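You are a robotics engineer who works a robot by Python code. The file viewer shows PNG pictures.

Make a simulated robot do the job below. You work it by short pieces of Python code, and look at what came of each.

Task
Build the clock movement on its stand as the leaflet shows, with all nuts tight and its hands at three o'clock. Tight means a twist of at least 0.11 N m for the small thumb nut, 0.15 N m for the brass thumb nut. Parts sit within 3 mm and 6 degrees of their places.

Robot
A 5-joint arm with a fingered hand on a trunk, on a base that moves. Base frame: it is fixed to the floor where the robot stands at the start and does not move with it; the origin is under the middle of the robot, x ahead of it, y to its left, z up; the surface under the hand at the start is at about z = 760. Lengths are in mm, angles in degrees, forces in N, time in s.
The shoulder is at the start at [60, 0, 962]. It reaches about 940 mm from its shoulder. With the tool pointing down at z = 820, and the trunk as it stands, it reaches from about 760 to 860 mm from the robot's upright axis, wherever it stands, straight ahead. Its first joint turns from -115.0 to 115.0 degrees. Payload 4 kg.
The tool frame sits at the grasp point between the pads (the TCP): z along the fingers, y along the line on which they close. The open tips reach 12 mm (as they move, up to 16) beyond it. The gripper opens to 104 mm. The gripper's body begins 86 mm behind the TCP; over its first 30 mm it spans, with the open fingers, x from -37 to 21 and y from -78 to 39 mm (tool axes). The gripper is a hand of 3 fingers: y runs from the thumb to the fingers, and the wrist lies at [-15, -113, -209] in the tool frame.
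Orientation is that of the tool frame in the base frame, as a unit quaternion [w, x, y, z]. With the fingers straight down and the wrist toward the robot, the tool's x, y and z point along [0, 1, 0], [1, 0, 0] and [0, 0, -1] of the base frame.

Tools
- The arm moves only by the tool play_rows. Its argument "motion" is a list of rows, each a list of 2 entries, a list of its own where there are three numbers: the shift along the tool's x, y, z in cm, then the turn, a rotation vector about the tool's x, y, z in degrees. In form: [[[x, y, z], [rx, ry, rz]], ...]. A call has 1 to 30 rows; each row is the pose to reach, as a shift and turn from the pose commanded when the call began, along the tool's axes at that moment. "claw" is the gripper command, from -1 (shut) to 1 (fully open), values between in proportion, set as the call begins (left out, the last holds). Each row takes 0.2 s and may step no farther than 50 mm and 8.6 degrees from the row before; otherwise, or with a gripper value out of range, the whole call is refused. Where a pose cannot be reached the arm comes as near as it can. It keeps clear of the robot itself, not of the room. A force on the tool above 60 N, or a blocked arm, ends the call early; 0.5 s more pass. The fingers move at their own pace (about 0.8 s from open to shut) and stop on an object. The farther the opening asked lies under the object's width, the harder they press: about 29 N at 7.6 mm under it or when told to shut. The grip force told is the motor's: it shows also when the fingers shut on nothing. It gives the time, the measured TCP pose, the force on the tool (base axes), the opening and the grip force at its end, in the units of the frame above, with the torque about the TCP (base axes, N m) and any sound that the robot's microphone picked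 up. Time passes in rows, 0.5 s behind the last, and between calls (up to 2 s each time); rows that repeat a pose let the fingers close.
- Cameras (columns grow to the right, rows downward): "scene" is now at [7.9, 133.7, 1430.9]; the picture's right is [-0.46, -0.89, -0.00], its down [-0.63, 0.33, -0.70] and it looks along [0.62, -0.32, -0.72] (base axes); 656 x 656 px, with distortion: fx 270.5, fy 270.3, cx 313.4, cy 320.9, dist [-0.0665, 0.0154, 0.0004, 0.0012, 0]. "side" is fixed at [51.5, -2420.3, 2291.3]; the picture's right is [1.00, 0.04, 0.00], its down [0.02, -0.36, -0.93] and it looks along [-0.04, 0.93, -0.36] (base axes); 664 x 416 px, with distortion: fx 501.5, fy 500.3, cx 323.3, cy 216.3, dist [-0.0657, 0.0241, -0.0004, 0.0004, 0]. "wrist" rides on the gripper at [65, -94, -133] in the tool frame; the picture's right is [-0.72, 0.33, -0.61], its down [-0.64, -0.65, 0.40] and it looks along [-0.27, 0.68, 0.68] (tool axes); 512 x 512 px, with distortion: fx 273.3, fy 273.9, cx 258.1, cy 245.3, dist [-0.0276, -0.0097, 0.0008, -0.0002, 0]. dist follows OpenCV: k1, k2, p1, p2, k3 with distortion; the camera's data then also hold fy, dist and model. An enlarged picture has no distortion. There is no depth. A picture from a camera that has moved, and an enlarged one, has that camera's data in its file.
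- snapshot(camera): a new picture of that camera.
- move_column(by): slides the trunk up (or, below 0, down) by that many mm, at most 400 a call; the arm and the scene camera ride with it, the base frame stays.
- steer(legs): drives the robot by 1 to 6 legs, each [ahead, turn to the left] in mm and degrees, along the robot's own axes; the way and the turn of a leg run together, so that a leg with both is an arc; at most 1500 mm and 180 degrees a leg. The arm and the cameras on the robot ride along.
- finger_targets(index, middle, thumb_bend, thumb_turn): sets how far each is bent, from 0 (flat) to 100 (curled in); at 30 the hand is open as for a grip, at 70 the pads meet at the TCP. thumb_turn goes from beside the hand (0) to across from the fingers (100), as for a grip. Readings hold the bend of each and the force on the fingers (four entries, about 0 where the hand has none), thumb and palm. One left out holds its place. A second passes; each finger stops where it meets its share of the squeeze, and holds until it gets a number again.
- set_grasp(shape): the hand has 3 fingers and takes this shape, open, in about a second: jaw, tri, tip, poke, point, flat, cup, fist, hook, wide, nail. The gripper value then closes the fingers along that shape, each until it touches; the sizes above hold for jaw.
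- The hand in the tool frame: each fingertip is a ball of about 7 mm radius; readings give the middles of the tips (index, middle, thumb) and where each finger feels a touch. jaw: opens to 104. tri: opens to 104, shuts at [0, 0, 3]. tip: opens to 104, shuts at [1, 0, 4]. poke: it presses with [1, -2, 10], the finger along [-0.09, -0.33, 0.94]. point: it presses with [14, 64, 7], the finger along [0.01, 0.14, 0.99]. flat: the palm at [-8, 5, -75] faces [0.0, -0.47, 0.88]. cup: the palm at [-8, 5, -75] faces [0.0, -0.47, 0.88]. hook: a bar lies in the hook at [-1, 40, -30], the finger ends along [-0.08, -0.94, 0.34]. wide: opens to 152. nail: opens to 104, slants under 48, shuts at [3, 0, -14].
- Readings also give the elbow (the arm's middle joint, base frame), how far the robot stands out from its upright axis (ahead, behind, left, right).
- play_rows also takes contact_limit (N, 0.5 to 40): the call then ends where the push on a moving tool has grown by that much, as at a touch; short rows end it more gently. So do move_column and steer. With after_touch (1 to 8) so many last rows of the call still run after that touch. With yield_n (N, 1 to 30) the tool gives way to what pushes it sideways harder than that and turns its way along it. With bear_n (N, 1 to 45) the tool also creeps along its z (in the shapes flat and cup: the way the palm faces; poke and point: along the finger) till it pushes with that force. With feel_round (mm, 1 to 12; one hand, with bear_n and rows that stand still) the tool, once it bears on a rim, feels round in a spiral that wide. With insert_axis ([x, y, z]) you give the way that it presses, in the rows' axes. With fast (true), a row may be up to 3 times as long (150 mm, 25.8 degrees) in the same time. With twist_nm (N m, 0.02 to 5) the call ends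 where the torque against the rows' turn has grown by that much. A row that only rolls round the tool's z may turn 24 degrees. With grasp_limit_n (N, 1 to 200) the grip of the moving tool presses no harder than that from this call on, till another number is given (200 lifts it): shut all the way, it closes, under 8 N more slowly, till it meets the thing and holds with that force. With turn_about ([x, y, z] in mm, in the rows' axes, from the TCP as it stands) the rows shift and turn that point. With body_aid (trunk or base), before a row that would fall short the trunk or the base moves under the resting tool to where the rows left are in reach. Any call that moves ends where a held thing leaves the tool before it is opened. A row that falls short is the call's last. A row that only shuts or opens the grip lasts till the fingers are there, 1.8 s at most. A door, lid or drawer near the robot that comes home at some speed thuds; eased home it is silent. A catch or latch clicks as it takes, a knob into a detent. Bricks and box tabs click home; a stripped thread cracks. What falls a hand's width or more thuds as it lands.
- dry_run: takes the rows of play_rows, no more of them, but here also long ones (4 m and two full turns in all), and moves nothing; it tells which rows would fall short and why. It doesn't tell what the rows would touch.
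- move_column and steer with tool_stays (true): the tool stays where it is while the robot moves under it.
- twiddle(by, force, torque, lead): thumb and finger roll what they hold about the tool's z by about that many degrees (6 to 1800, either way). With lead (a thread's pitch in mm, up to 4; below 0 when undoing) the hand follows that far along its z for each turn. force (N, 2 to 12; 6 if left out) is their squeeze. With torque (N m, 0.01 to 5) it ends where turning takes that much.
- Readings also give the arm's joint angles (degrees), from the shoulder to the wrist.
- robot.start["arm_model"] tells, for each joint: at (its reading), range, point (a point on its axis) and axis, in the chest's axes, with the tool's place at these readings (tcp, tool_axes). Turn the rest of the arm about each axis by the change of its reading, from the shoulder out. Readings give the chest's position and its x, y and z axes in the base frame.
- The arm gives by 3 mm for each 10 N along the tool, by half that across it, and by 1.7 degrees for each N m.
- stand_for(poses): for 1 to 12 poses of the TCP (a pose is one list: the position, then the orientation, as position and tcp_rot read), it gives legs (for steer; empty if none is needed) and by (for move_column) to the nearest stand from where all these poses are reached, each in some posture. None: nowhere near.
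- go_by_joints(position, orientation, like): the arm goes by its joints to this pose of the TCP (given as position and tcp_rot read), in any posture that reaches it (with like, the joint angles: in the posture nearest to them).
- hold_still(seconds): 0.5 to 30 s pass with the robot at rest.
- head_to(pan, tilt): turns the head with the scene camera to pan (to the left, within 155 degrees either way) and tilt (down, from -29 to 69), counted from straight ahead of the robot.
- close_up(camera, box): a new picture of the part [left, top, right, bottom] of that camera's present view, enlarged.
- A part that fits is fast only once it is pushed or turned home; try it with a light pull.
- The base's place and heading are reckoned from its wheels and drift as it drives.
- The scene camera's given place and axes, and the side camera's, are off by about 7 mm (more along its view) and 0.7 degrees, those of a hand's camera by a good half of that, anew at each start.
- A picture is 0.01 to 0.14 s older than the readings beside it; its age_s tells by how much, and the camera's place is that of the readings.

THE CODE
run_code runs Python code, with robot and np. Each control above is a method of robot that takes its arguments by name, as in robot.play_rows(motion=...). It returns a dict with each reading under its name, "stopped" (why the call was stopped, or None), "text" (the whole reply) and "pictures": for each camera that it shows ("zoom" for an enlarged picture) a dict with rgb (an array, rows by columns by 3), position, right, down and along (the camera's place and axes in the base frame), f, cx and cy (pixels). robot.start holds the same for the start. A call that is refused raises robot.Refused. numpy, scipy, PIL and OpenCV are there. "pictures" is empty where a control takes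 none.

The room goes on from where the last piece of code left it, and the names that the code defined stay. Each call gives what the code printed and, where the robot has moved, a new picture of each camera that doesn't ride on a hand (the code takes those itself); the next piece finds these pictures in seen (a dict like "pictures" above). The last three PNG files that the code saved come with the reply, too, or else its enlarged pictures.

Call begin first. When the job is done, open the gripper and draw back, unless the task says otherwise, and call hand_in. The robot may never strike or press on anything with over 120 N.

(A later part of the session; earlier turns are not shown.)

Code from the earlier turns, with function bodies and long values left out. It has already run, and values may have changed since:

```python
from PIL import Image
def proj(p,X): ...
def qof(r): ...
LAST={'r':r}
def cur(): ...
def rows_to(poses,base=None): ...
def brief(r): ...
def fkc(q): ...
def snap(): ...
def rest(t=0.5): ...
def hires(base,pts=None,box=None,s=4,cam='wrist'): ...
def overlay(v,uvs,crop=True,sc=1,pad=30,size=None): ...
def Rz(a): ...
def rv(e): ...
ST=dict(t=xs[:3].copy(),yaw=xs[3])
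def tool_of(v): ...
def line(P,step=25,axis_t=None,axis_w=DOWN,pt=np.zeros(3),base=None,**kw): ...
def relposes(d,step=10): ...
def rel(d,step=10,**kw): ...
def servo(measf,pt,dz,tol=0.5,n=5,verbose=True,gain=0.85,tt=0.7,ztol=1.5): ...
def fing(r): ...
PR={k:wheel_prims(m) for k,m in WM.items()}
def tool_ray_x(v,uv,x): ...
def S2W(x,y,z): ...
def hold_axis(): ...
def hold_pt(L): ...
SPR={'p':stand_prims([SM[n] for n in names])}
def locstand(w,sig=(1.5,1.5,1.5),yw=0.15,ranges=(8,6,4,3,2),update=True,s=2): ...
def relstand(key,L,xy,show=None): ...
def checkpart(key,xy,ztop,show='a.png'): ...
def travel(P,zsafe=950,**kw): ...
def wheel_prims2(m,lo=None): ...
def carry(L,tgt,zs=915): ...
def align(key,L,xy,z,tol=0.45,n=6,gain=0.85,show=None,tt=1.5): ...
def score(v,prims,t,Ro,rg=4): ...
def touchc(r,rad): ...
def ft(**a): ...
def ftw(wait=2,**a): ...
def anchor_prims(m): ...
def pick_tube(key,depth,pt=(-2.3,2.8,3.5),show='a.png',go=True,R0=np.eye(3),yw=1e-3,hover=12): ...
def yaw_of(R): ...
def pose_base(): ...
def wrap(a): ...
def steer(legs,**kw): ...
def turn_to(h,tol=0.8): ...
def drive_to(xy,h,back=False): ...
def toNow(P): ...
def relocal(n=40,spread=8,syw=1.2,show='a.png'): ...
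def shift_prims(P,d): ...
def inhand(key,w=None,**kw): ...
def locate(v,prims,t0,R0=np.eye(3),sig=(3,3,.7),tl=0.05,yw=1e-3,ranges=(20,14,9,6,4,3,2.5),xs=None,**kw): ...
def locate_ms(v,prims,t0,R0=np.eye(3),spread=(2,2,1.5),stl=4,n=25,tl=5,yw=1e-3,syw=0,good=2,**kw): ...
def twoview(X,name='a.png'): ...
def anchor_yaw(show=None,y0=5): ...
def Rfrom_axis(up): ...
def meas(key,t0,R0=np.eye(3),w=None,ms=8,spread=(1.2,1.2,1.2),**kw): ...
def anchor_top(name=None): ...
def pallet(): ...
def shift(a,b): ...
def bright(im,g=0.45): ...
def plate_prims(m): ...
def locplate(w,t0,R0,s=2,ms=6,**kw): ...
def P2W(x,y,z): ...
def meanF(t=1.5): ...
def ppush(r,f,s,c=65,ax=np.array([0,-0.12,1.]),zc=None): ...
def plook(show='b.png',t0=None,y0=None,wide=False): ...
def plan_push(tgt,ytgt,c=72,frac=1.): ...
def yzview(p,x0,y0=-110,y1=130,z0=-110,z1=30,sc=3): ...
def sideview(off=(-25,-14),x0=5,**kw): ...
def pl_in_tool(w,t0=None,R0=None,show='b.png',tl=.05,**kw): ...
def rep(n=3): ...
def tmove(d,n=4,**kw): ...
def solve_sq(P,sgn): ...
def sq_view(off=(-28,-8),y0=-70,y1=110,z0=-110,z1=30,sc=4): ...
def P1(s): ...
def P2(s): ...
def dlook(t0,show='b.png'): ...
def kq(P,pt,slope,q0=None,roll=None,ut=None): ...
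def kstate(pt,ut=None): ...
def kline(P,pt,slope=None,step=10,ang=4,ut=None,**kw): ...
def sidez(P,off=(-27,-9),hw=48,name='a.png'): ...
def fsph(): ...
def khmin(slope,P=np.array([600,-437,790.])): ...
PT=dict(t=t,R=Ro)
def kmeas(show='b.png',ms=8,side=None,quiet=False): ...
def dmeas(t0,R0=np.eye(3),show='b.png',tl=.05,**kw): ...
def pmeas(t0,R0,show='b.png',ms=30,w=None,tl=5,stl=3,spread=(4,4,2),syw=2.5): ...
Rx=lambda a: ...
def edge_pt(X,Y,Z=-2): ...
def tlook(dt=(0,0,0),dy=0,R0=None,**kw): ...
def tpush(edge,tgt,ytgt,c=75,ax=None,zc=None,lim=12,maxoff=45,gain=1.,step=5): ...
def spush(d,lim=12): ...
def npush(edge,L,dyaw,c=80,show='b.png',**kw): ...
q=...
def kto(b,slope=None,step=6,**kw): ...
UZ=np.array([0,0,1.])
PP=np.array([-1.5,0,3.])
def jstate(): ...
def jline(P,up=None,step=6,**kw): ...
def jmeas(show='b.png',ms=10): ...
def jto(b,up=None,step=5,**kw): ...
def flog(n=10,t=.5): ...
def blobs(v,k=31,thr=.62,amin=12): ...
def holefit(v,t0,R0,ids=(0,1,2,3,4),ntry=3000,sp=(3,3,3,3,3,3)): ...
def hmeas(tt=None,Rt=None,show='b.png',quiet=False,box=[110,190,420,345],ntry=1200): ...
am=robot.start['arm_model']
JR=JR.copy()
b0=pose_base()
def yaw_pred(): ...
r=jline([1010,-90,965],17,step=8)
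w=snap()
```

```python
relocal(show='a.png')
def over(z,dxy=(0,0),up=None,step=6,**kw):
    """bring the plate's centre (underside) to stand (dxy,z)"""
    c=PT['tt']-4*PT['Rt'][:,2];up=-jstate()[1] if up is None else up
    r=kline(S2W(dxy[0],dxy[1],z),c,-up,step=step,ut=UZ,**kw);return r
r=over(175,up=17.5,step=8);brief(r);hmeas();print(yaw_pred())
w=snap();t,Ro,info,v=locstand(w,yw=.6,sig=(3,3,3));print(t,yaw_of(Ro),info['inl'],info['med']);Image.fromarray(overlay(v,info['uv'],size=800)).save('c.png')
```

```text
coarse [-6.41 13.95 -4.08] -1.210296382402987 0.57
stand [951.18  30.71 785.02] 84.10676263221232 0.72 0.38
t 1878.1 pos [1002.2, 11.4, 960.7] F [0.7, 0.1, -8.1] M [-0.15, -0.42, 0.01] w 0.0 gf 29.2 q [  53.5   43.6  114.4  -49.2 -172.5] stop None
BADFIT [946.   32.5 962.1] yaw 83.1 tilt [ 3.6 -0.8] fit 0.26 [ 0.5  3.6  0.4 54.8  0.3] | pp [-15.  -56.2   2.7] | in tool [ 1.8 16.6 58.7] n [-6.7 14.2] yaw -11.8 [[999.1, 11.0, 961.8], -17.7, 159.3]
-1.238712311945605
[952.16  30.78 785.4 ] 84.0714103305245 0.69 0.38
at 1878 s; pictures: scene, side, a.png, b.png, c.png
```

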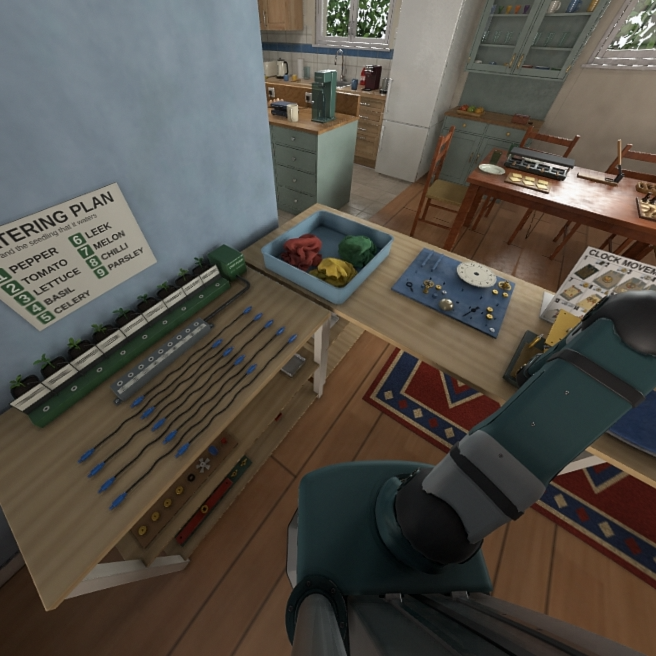

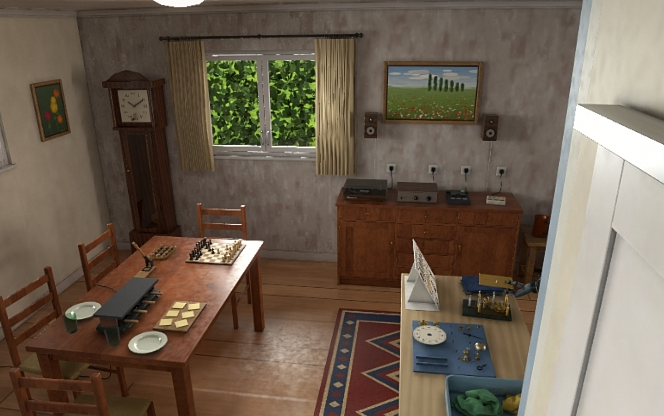

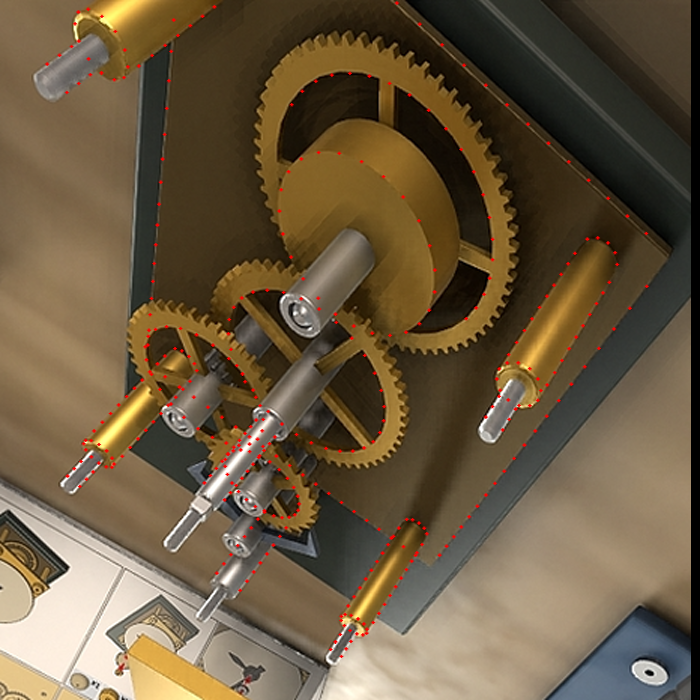

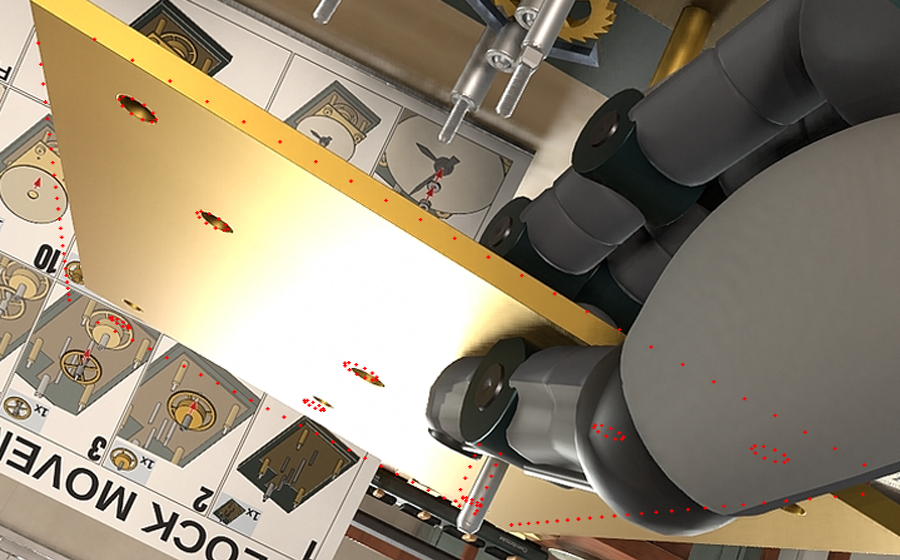

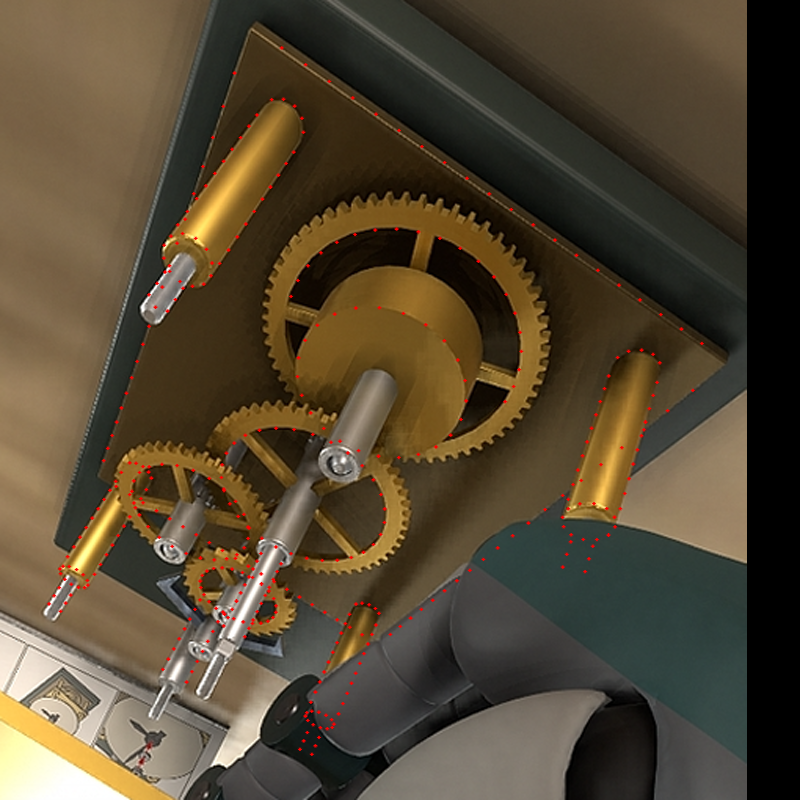

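```python
ST.update(t=(ST['t']+t)/2,yaw=(ST['yaw']+yaw_of(Ro))/2)
def hmeas(show='b.png',quiet=False,box=[110,190,420,345],n=14,w=None):
    w=snap() if w is None else w;p,R=tool_of(w);tt=PT['tt'];Rt=PT['Rt']
    v=hires(w,box=box,s=3);C=[]
    C.append(locate_ms(v,PR['plate'],p+R@tt,R@Rt,n=n,spread=(.7,.7,.5),stl=.7,syw=.9,tl=3,yw=3,sig=(3,3,3),ranges=(9,6,4,3,2)))
    try:
        t,Ro,e=holefit(v,p+R@tt,R@Rt,ntry=400,sp=(2,2,2,2,2,2))
        C.append(locate_ms(v,PR['plate'],t,Ro,n=3,spread=(.5,.5,.3),stl=.3,syw=.3,tl=2,yw=2,sig=(3,3,3),ranges=(4,3,2)))
    except Exception as ex: pass
    t,Ro,info=max(C,key=lambda c:c[2]['score'])
    if show: Image.fromarray(overlay(v,info['uv'],size=900)[:600]).save(show)
    ok=info['score']>.5
    if ok:
        PT.update(t=t,R=Ro,tt=R.T@(t-p),Rt=R.T@Ro,v=v,w=w);PT['pp']=(PP-PT['tt'])@PT['Rt']
    n_=R.T@Ro[:,2];yt=R.T@Ro[:,1];Rs=Rz(ST['yaw']);cs=Rs.T@(t-4*Ro[:,2]-ST['t']);ns=Rs.T@Ro[:,2]
    PT['cs']=cs;PT['dyaw']=wrap(yaw_of(Ro)-ST['yaw']);PT['ns']=np.degrees(np.arcsin(ns[:2]))
    if not quiet: print('plate' if ok else 'BADFIT','in stand',cs.round(1),'dyaw %.1f'%PT['dyaw'],'normal',PT['ns'].round(1),'fit',[c[2]['score'] for c in C],'| pp',((PP-R.T@(t-p))@(R.T@Ro)).round(1),'| in tool',(R.T@(t-p)).round(1),'n',np.degrees(np.arcsin(n_[[0,2]])).round(1),'yaw %.1f'%np.degrees(np.arcsin(yt[0])),'up %.1f'%-jstate()[1])
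    return ok
hmeas()
```

```text
plate in stand [ -0.2  -0.4 174.5] dyaw -1.1 normal [ 2.7 -1.2] fit [0.77, 0.27] | pp [-13.8 -49.9  -2.2] | in tool [ 1.9 13.1 53. ] n [-4.2 17.3] yaw -11.4 up 17.7
at 1878 s; pictures: b.png
```

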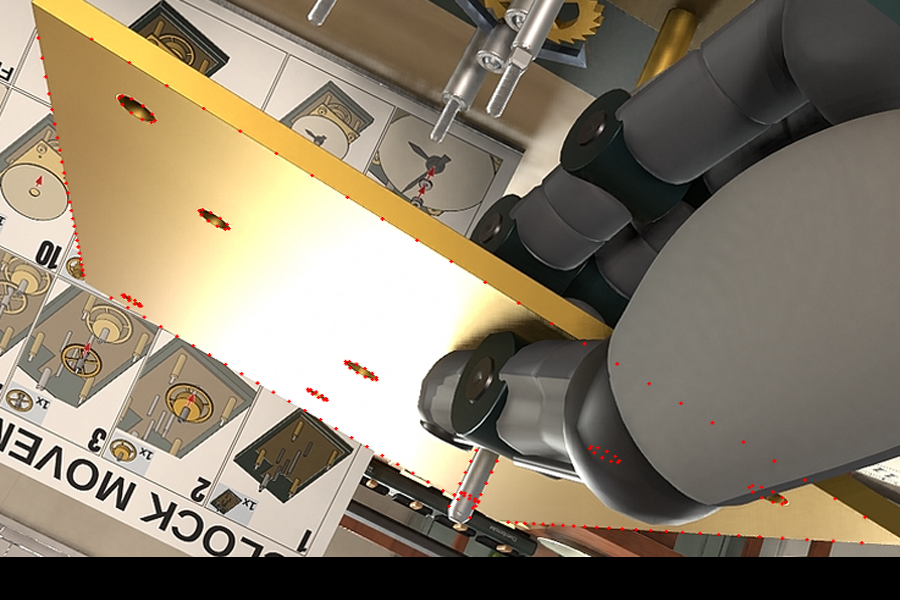

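```python
for i in range(3):
    if yaw_pred()>0.1: break
    r=steer([[-30,0]],tool_stays=True);print(pose_base(),round(yaw_pred(),1),qof(r),r['ft_force'],r['finger forces'],r['stopped'])
def smeas(show='c.png',upd_=True,box=None,sig=(2.5,2.5,1.5)):
    w=snap()
    if box is None: t,Ro,info,v=locstand(w,yw=.5,sig=sig)
    else:
        v=hires(w,box=box,s=2);t,Ro,info=locate(v,SPR['p'],ST['t'],Rz(ST['yaw']),sig=sig,tl=0.06,yw=.4,ranges=(6,4,3,2))
    print('stand shift',(t-ST['t']).round(1),'%.2f'%(yaw_of(Ro)-ST['yaw']),info['inl'],info['med'])
    if show: Image.fromarray(overlay(v,info['uv'],size=800)).save(show)
    if upd_: ST.update(t=t,yaw=yaw_of(Ro))
    return w
w=smeas(show=None);hmeas(w=w,show=None)
r=over(140,up=15.5,step=6);w=smeas(show=None);hmeas(w=w,show=None)
r=over(120,step=4,contact_limit=3);brief(r);w=smeas();hmeas(w=w)
```

```text
[1689.3 -142.7 -142.1] -0.6 [  53.    43.9  113.4  -48.3 -172.3] [0.5, 0.8, -8.0] [25.2, 9.9, 0.0, 0.1, 27.2, 0.1] None
[1697.4 -143.2 -142.4] 0.2 [  52.4   44.3  112.3  -47.5 -172.1] [0.8, -0.5, -7.9] [25.0, 9.8, 0.0, 0.1, 26.9, 0.0] None
stand shift [ 0.9 -1.1 -0. ] 0.10 0.72 0.36
plate in stand [  1.7  -0.1 175. ] dyaw -0.0 normal [ 3.  -1.1] fit [0.75, 0.76] | pp [-13.8 -50.   -2.2] | in tool [ 1.8 13.  53.1] n [-4.3 17.2] yaw -11.6 up 17.6
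stand shift [-0.8  0.6  0.1] -0.00 0.6 0.37
plate in stand [ -1.7   0.1 138.5] dyaw 0.1 normal [3.2 1. ] fit [0.76, 0.42] | pp [-14.  -49.8  -2.3] | in tool [ 2.2 12.8 53. ] n [-4.3 17.2] yaw -11.4 up 15.5
t 1883.5 pos [1004.4, 10.3, 907.9] F [-0.4, -0.2, -8.0] M [-0.11, -0.39, -0.04] w 0.0 gf 28.6 q [  52.2   51.1  109.7  -49.7 -172.3] stop None
stand shift [ 0.3 -0.5 -0.7] 0.03 0.52 0.4
plate in stand [ -1.6  -1.1 120.3] dyaw 0.1 normal [3.6 1.1] fit [0.75, 0.73] | pp [-14.1 -49.7  -2.3] | in tool [ 2.2 12.9 52.9] n [-3.8 17.3] yaw -11.6 up 15.4
at 1884 s; pictures: scene, side, c.png, b.png
```

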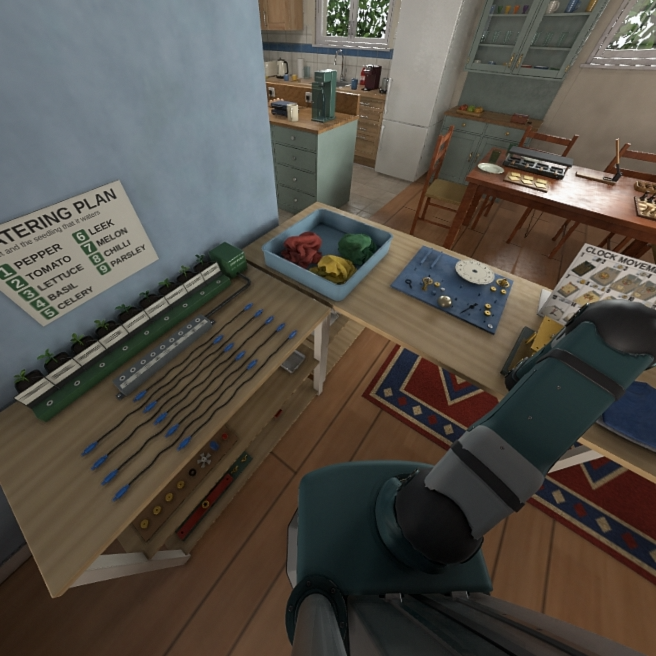

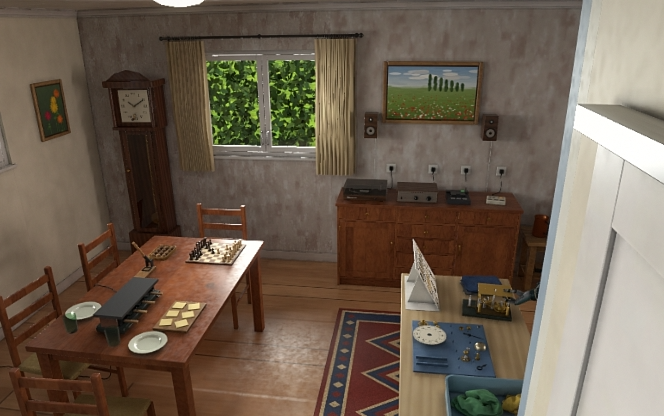

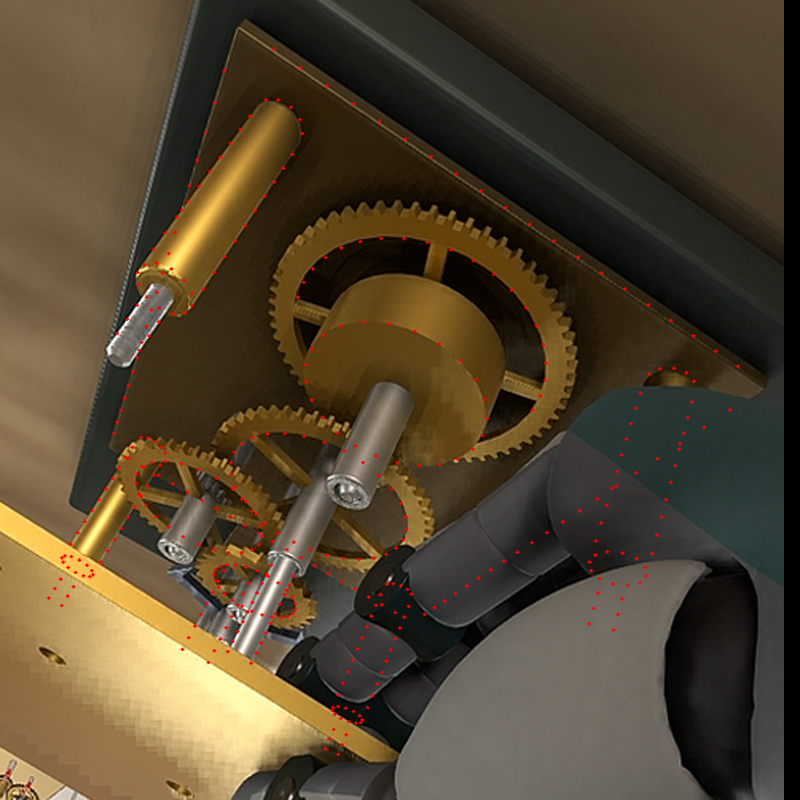

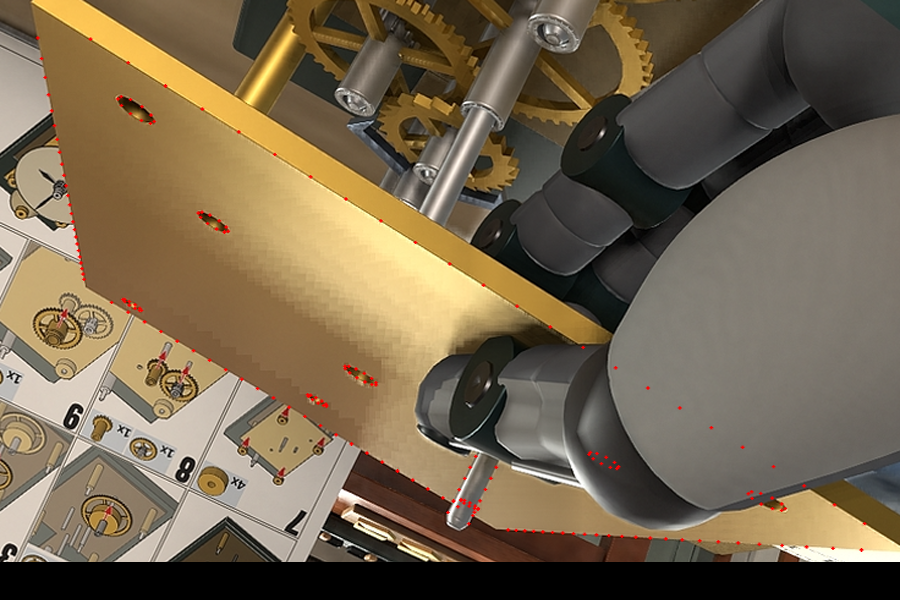

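```python
def pmove(d,up=None,step=2,**kw):
    """shift the plate centre by d (stand axes)"""
    c=PT['tt']-4*PT['Rt'][:,2];p,R=cur();up=-jstate()[1] if up is None else up
    return kline(p+R@c+Rz(ST['yaw'])@np.array(d,float),c,-up,step=step,ut=UZ,**kw)
def both(show=None,shs=None):
    w=smeas(show=shs);hmeas(w=w,show=show)
for z in (115,113,112):
    pmove(np.array([0,0,z])-PT['cs'],contact_limit=2.5);both()
    if z<115 and np.abs(PT['cs'][:2]).max()<.6: break
r=pmove([-PT['cs'][0]*.5,-PT['cs'][1]*.5,100-PT['cs'][2]],step=1.5,contact_limit=2.5);brief(r);both('b.png','c.png')
```

```text
stand shift [-0.6 -0.2  0.3] 0.06 0.46 0.48
plate in stand [  0.5  -0.5 113. ] dyaw 0.1 normal [3.7 1. ] fit [0.72, 0.44] | pp [-14.1 -49.6  -2.3] | in tool [ 2.2 13.  52.9] n [-3.8 17.4] yaw -11.6 up 15.5
stand shift [-0.6  1.2  0.5] -0.05 0.43 0.55
plate in stand [ -0.1  -0.6 113.2] dyaw -0.1 normal [3.8 1.2] fit [0.72, 0.26] | pp [-14.1 -49.6  -2.3] | in tool [ 2.2 13.  52.8] n [-3.8 17.4] yaw -11.6 up 15.4
t 1887.2 pos [1003.0, 11.5, 888.7] F [-0.8, 0.3, -8.4] M [-0.18, -0.45, -0.05] w 0.0 gf 29.3 q [  52.3   54.1  108.   -50.8 -172.2] stop None
stand shift [ 0.4 -1.3 -1.9] 0.00 0.43 0.52
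plate in stand [  0.2  -0.4 102.4] dyaw -0.0 normal [3.6 1. ] fit [0.73, 0.23] | pp [-14.1 -49.6  -2.3] | in tool [ 2.2 12.8 52.8] n [-3.8 17.2] yaw -11.6 up 15.4
at 1887 s; pictures: scene, side, c.png, b.png
```

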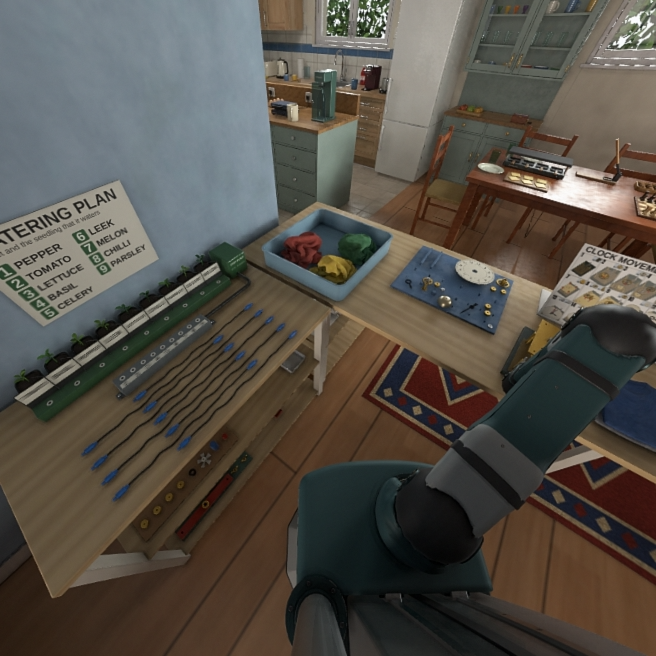

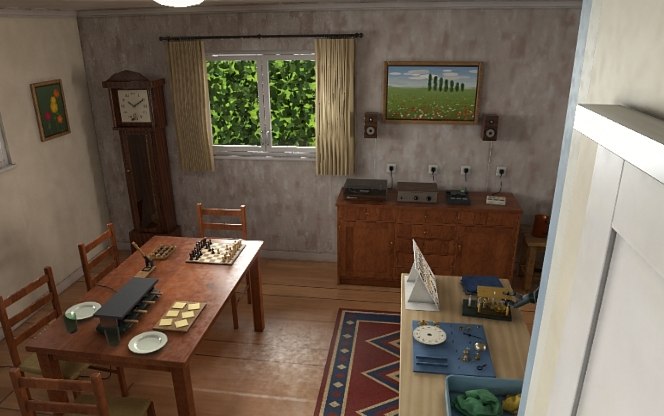

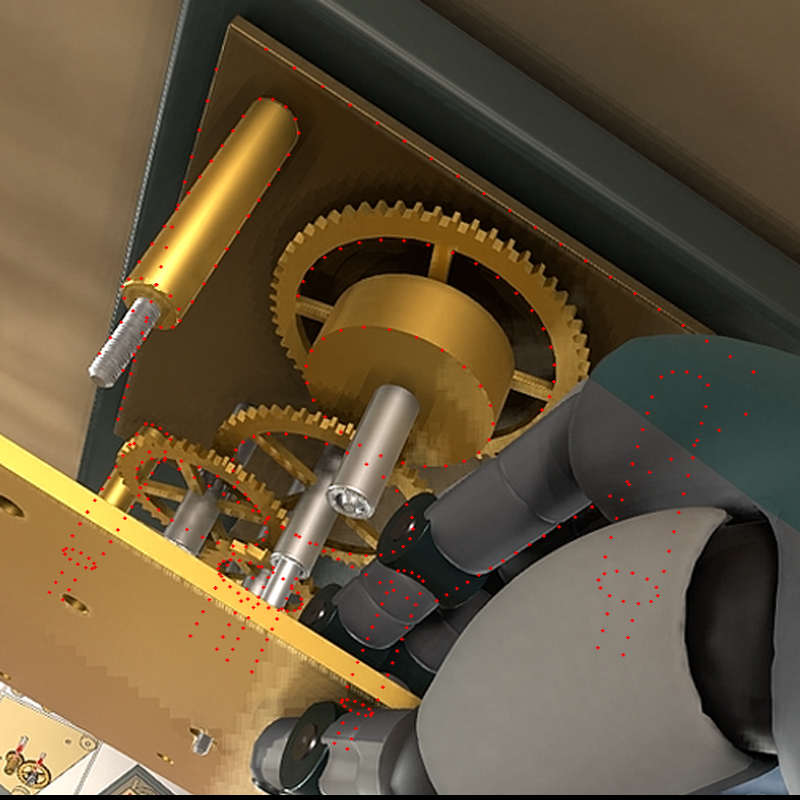

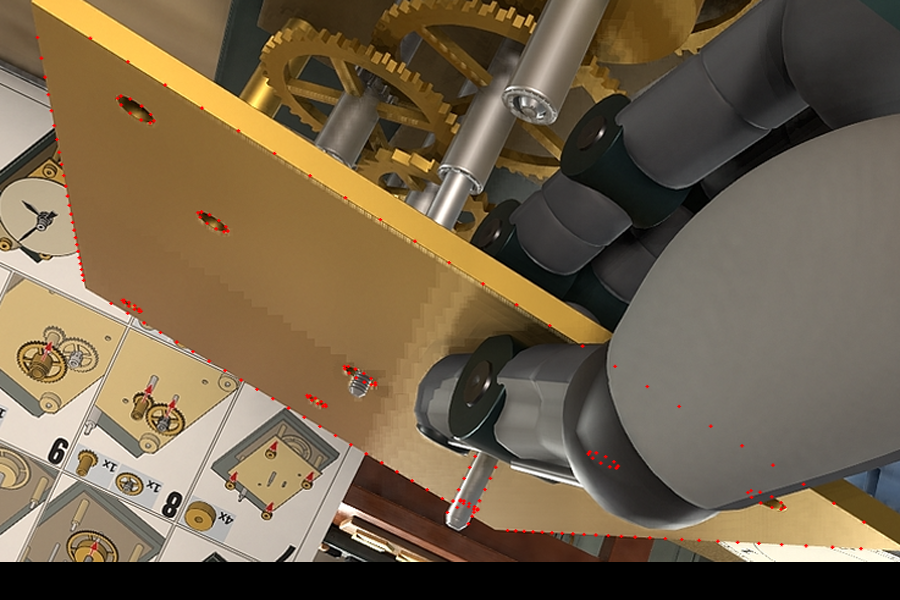

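```python
r=pmove([-.5,0.3,83-PT['cs'][2]],step=1.2,contact_limit=3);brief(r);flog(1,.5);both('b.png','c.png')
```

```text
STOP: stopped in row 13: the force on the tool changed by as much as was asked; the commanded pose now lies on the row's line, as far along as the tool got
t 1890.3 pos [1003.0, 12.2, 877.2] F [0.8, 0.2, -8.1] M [-0.15, -0.41, 0.0] w 0.0 gf 29.2 q [  52.3   55.9  107.   -51.7 -172.2] stop stopped in row 13: the force on the tool changed by as much as was asked; the commanded pose now lies on the row's line, as far along as the tool got
1890.8 [6.4, 6.6, 3.8] [-9.6, 7.5, 3.8] [-0.2, -6.8, 2.5] ff [25.3, 10.4, 27.5, 0.0] gf 29.2 F [1.0, -0.3, -7.3] touch [[6.4, 1.5, 4.6], [-11.0, 4.8, 7.3], [0.8, -3.0, 0.7]]
stand shift [-0.9  1.2  0.3] -0.03 0.35 0.67
plate in stand [-0.1 -1.  90. ] dyaw -0.3 normal [4.  1.2] fit [0.75, 0.22] | pp [-14.2 -49.4  -2.4] | in tool [ 2.5 12.9 52.7] n [-3.5 17.4] yaw -11.3 up 15.4
at 1891 s; pictures: scene, side, c.png, b.png
```

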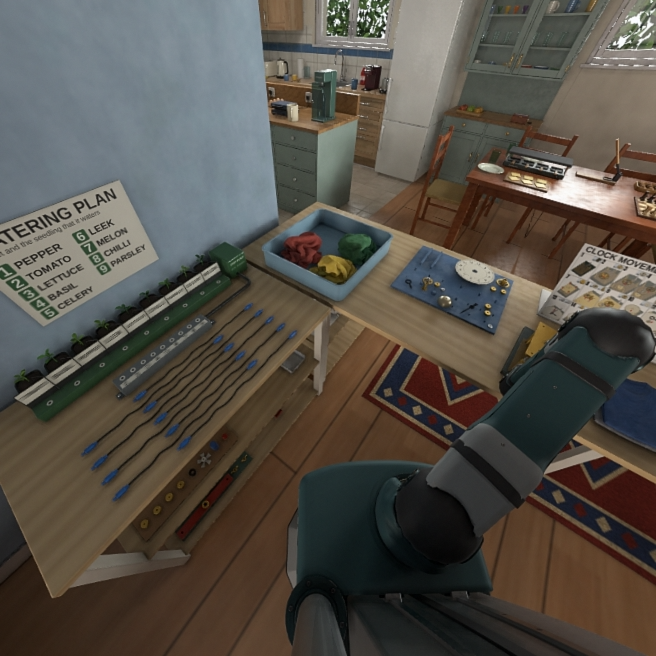

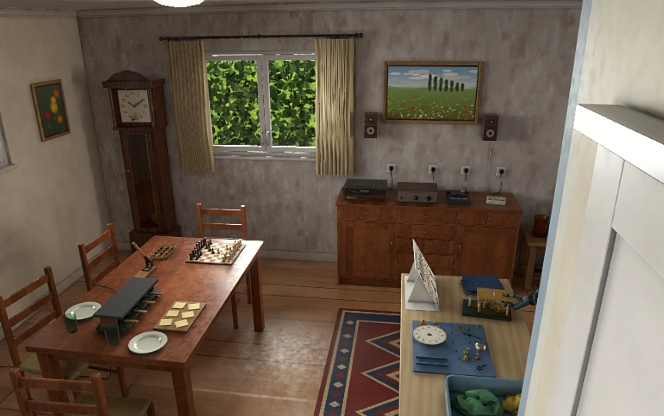

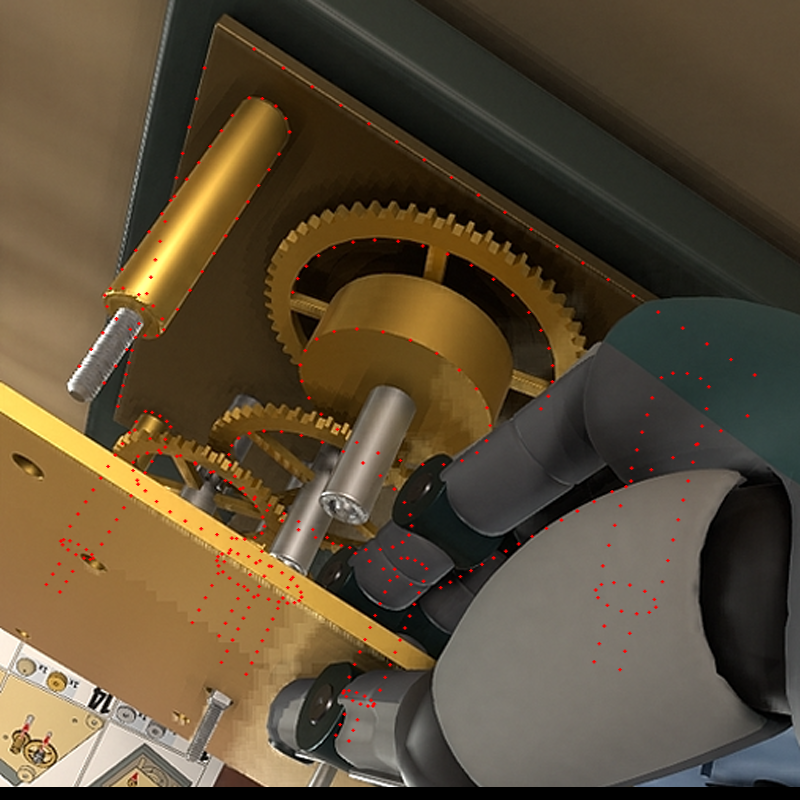

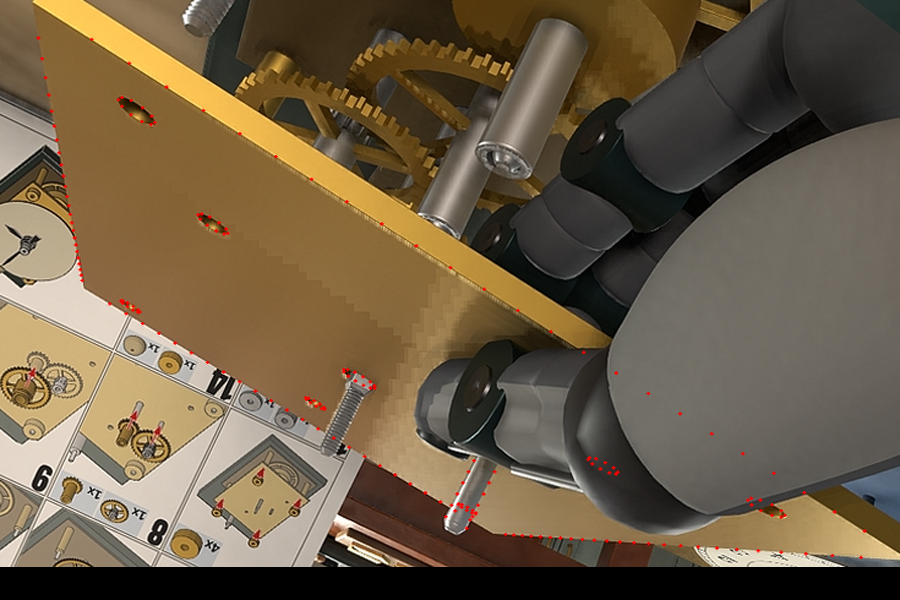

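```python
def holezoom(P,name='a.png',hw=22,prims=None):
    w=snap();p,R=tool_of(w);t=p+R@PT['tt'];Ro=R@PT['Rt'];u=proj(w,t+Ro@np.array(P,float))
    z=robot.close_up(camera='wrist',box=[int(u[0]-hw),int(u[1]-hw),int(u[0]+hw),int(u[1]+hw)])['pictures']['zoom']
    return z['rgb']
im=holezoom([0,0,2],hw=18);Image.fromarray(im).resize((900,900),Image.LANCZOS).save('a.png')
p,R=tool_of(PT['w']);print(Rz(ST['yaw']).T@(PT['w']['position']-PT['t']))
```

```text
[  28.68 -213.22   46.57]
at 1891 s; pictures: a.png
```

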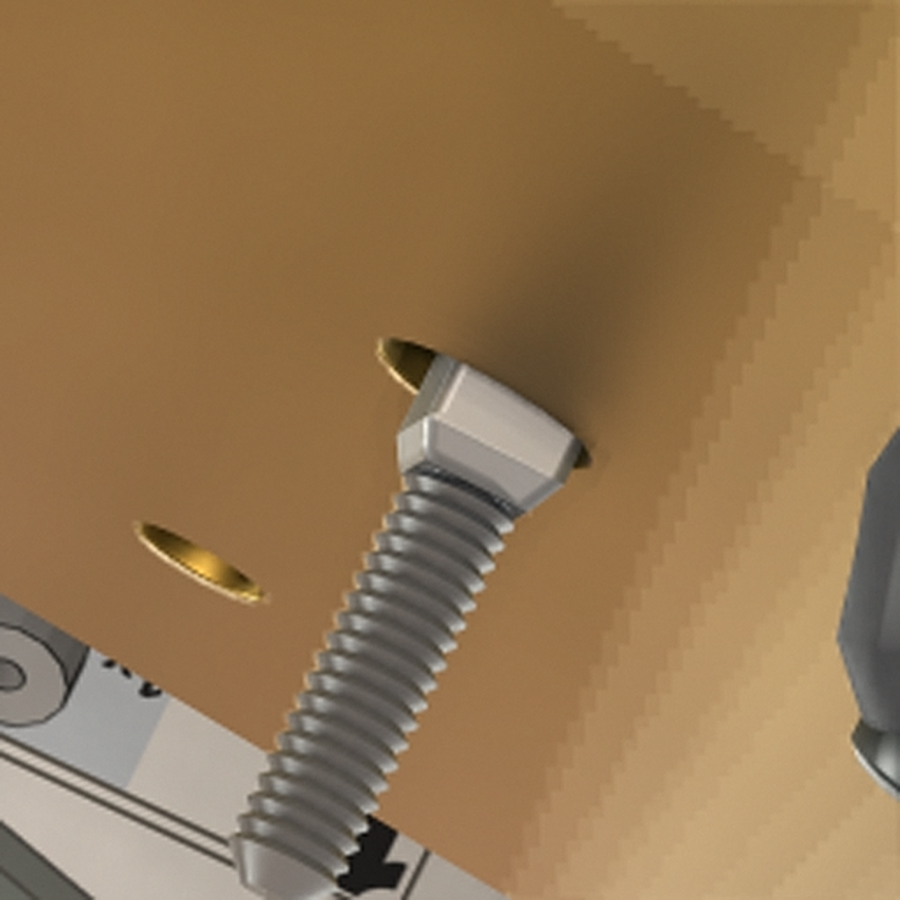

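```python
r=pmove([-.9,0.6,0.3],step=1);rest(.5)
r=pmove([0,0,-7],step=1,contact_limit=3.5);brief(r);flog(1,.5);both('b.png')
im=holezoom([0,0,2],hw=18);Image.fromarray(im).resize((700,700),Image.LANCZOS).save('a.png')
```

```text
STOP: stopped in row 6: the force on the tool changed by as much as was asked; the commanded pose now lies on the row's line, as far along as the tool got
t 1893.6 pos [1002.0, 12.6, 874.3] F [1.1, -0.2, -7.0] M [-0.12, -0.38, -0.04] w 0.0 gf 28.6 q [  52.2   56.4  106.7  -52.  -172.2] stop stopped in row 6: the force on the tool changed by as much as was asked; the commanded pose now lies on the row's line, as far along as the tool got
1894.1 [6.9, 4.3, 3.6] [-9.6, 7.5, 3.8] [0.5, -8.5, 3.5] ff [24.7, 9.9, 27.3, 0.0] gf 28.9 F [3.4, -0.5, -8.1] touch [[6.1, 2.2, 4.8], [-10.9, 4.7, 7.2], [0.8, -2.6, 0.7]]
stand shift [ 0.4  0.3 -0.4] -0.14 0.34 0.54
plate in stand [-0.7 -1.1 87.5] dyaw -0.4 normal [4.1 0.8] fit [0.73, 0.23] | pp [-14.2 -49.3  -2.5] | in tool [ 2.8 12.5 52.6] n [-3.5 17.2] yaw -11.1 up 15.4
at 1894 s; pictures: scene, side, b.png, a.png
```

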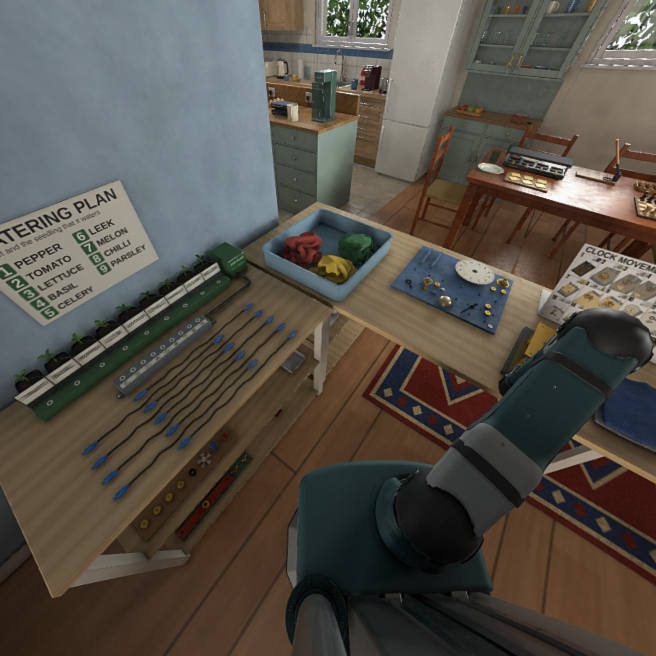

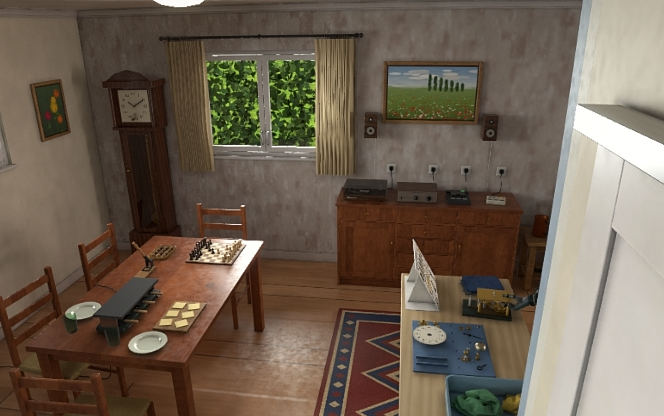

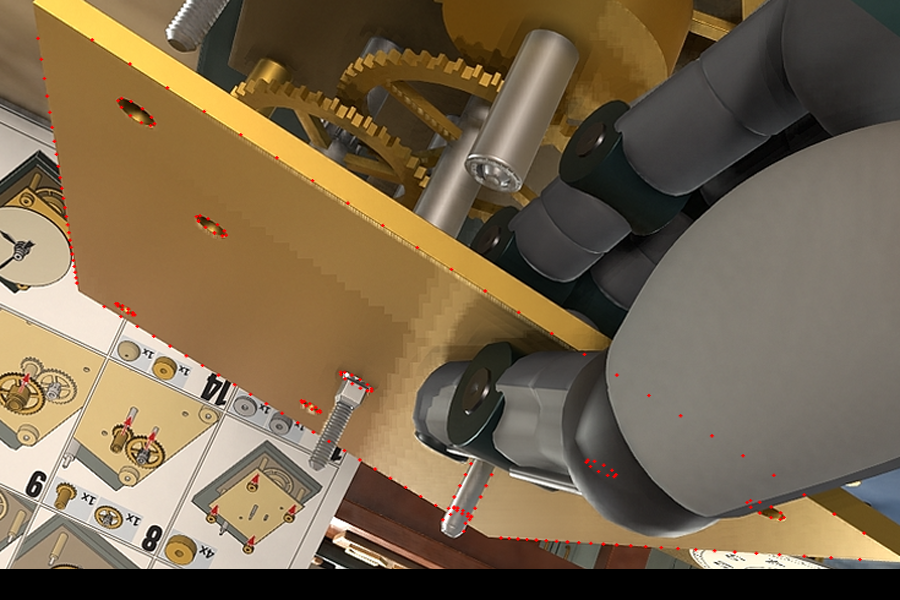

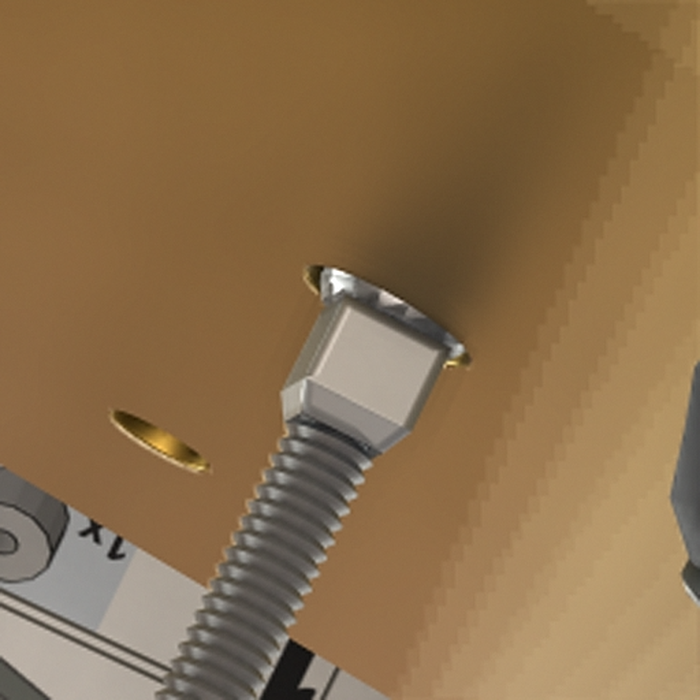

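```python
def FS(t=1.):
    r=rest(t);Rs=Rz(ST['yaw']);return Rs.T@np.array(r['ft_force']),Rs.T@np.array(r['moment'])
r=pmove([0.2,-.7,0],step=1);print(FS())
r=pmove([0,0,-7.5],step=1,contact_limit=3.5);brief(r);print(FS());both('b.png')
im=holezoom([55,-75,-2],hw=40);Image.fromarray(im).resize((700,700),Image.LANCZOS).save('a.png')
```

```text
(array([ 0.94,  0.6 , -7.8 ]), array([-0.41,  0.08,  0.  ]))
t 1897.6 pos [1001.7, 10.9, 866.5] F [-0.2, 0.9, -8.0] M [-0.11, -0.36, -0.05] w 0.0 gf 28.8 q [  52.2   57.5  106.2  -52.5 -172.2] stop None
(array([-0.48, -0.25, -9.1 ]), array([-0.42,  0.13, -0.02]))
stand shift [-1.1 -0.4  0.3] 0.02 0.31 0.48
plate in stand [-0.9 -1.5 79.9] dyaw -0.3 normal [4.3 0.9] fit [0.71, 0.24] | pp [-14.2 -49.4  -2.4] | in tool [ 2.7 12.7 52.7] n [-3.3 17.3] yaw -11.1 up 15.4
at 1899 s; pictures: scene, side, b.png, a.png
```

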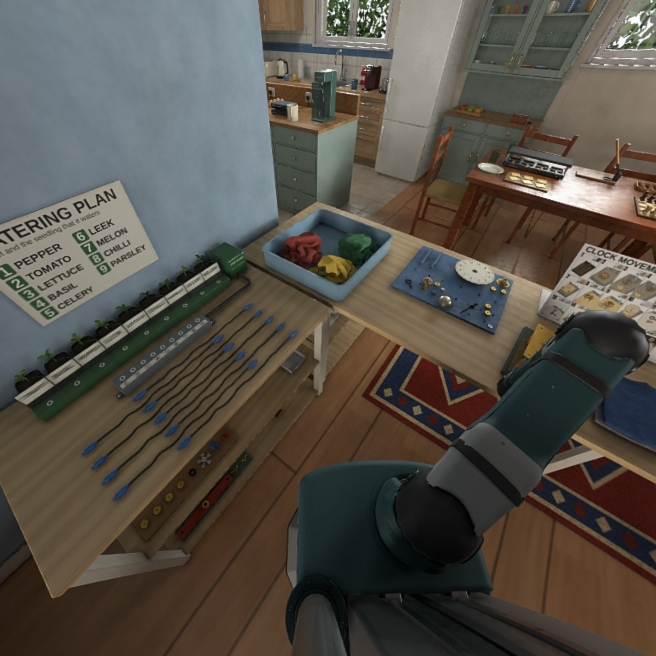

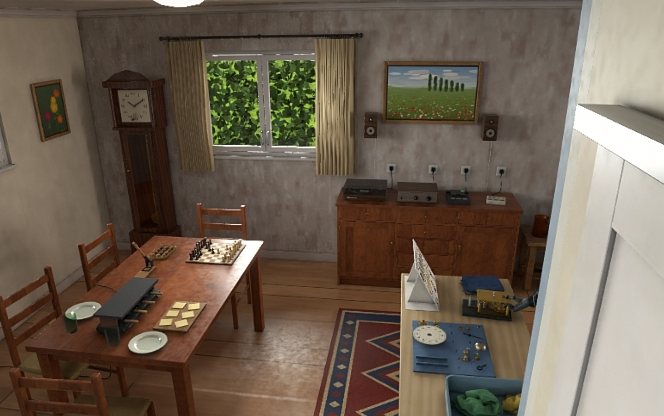

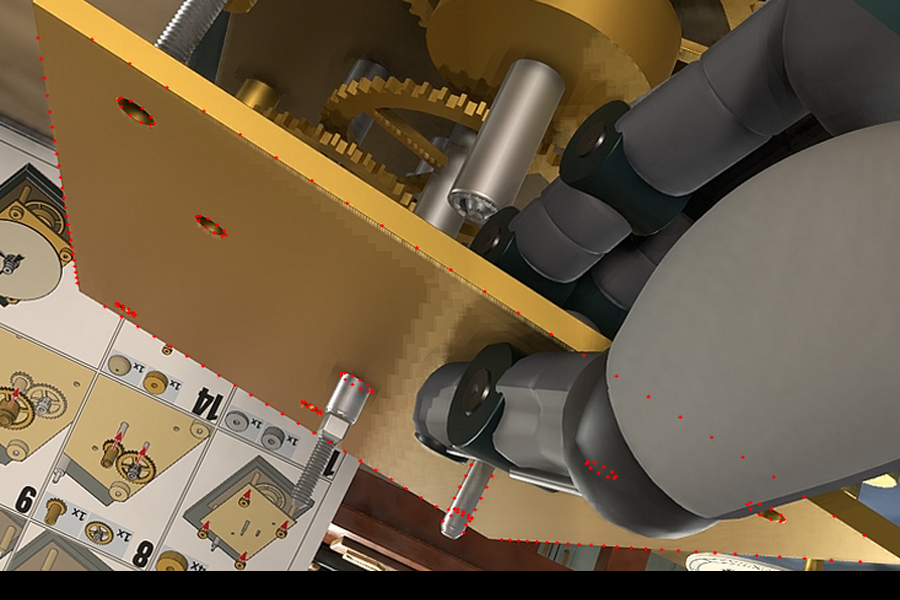

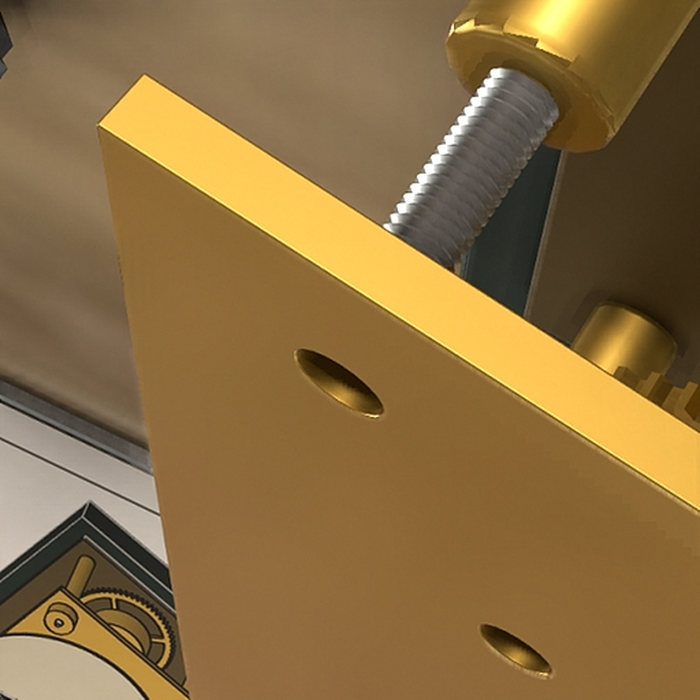

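```python
r=pmove([0.8,0.2,0],step=1);print(FS())
r=pmove([0,0,-6.5],step=.8,contact_limit=3.5);brief(r);print(FS());fing(LAST['r']);both('b.png')
im=holezoom([55,-75,-2],hw=40);Image.fromarray(im).resize((700,700),Image.LANCZOS).save('a.png')
```

```text
(array([-0.67, -3.19, -8.2 ]), array([-0.38,  0.11,  0.05]))
t 1902.4 pos [1001.7, 12.8, 860.5] F [1.8, -2.7, -6.6] M [-0.13, -0.34, 0.03] w 0.0 gf 28.6 q [  52.3   58.7  105.5  -53.  -172.2] stop None
(array([-1.87, -2.31, -7.8 ]), array([-0.36,  0.06,  0.02]))
  w 0.0 gf 29.2 ff [24.0, 10.2, 0.1, 0.0, 27.3, 0.0] tips [[7.2, 4.0, 3.5], [-10.1, 7.2, 3.8], [0.9, -7.7, 3.1]] F [2.1, -2.1, -7.8] M [-0.1, -0.35, 0.02] [('touch', [[6.0, 1.7, 4.8], [-11.4, 3.6, 7.5], [0.2, -3.1, 0.7]])]
stand shift [0.4 0.4 0.5] 0.28 0.26 0.55
plate in stand [-0.2 -1.3 74.2] dyaw 0.1 normal [4.  0.1] fit [0.69, 0.47] | pp [-14.2 -49.4  -2.5] | in tool [ 2.2 12.  52.9] n [-3.3 16.5] yaw -11.8 up 15.4
at 1903 s; pictures: scene, side, b.png, a.png
```

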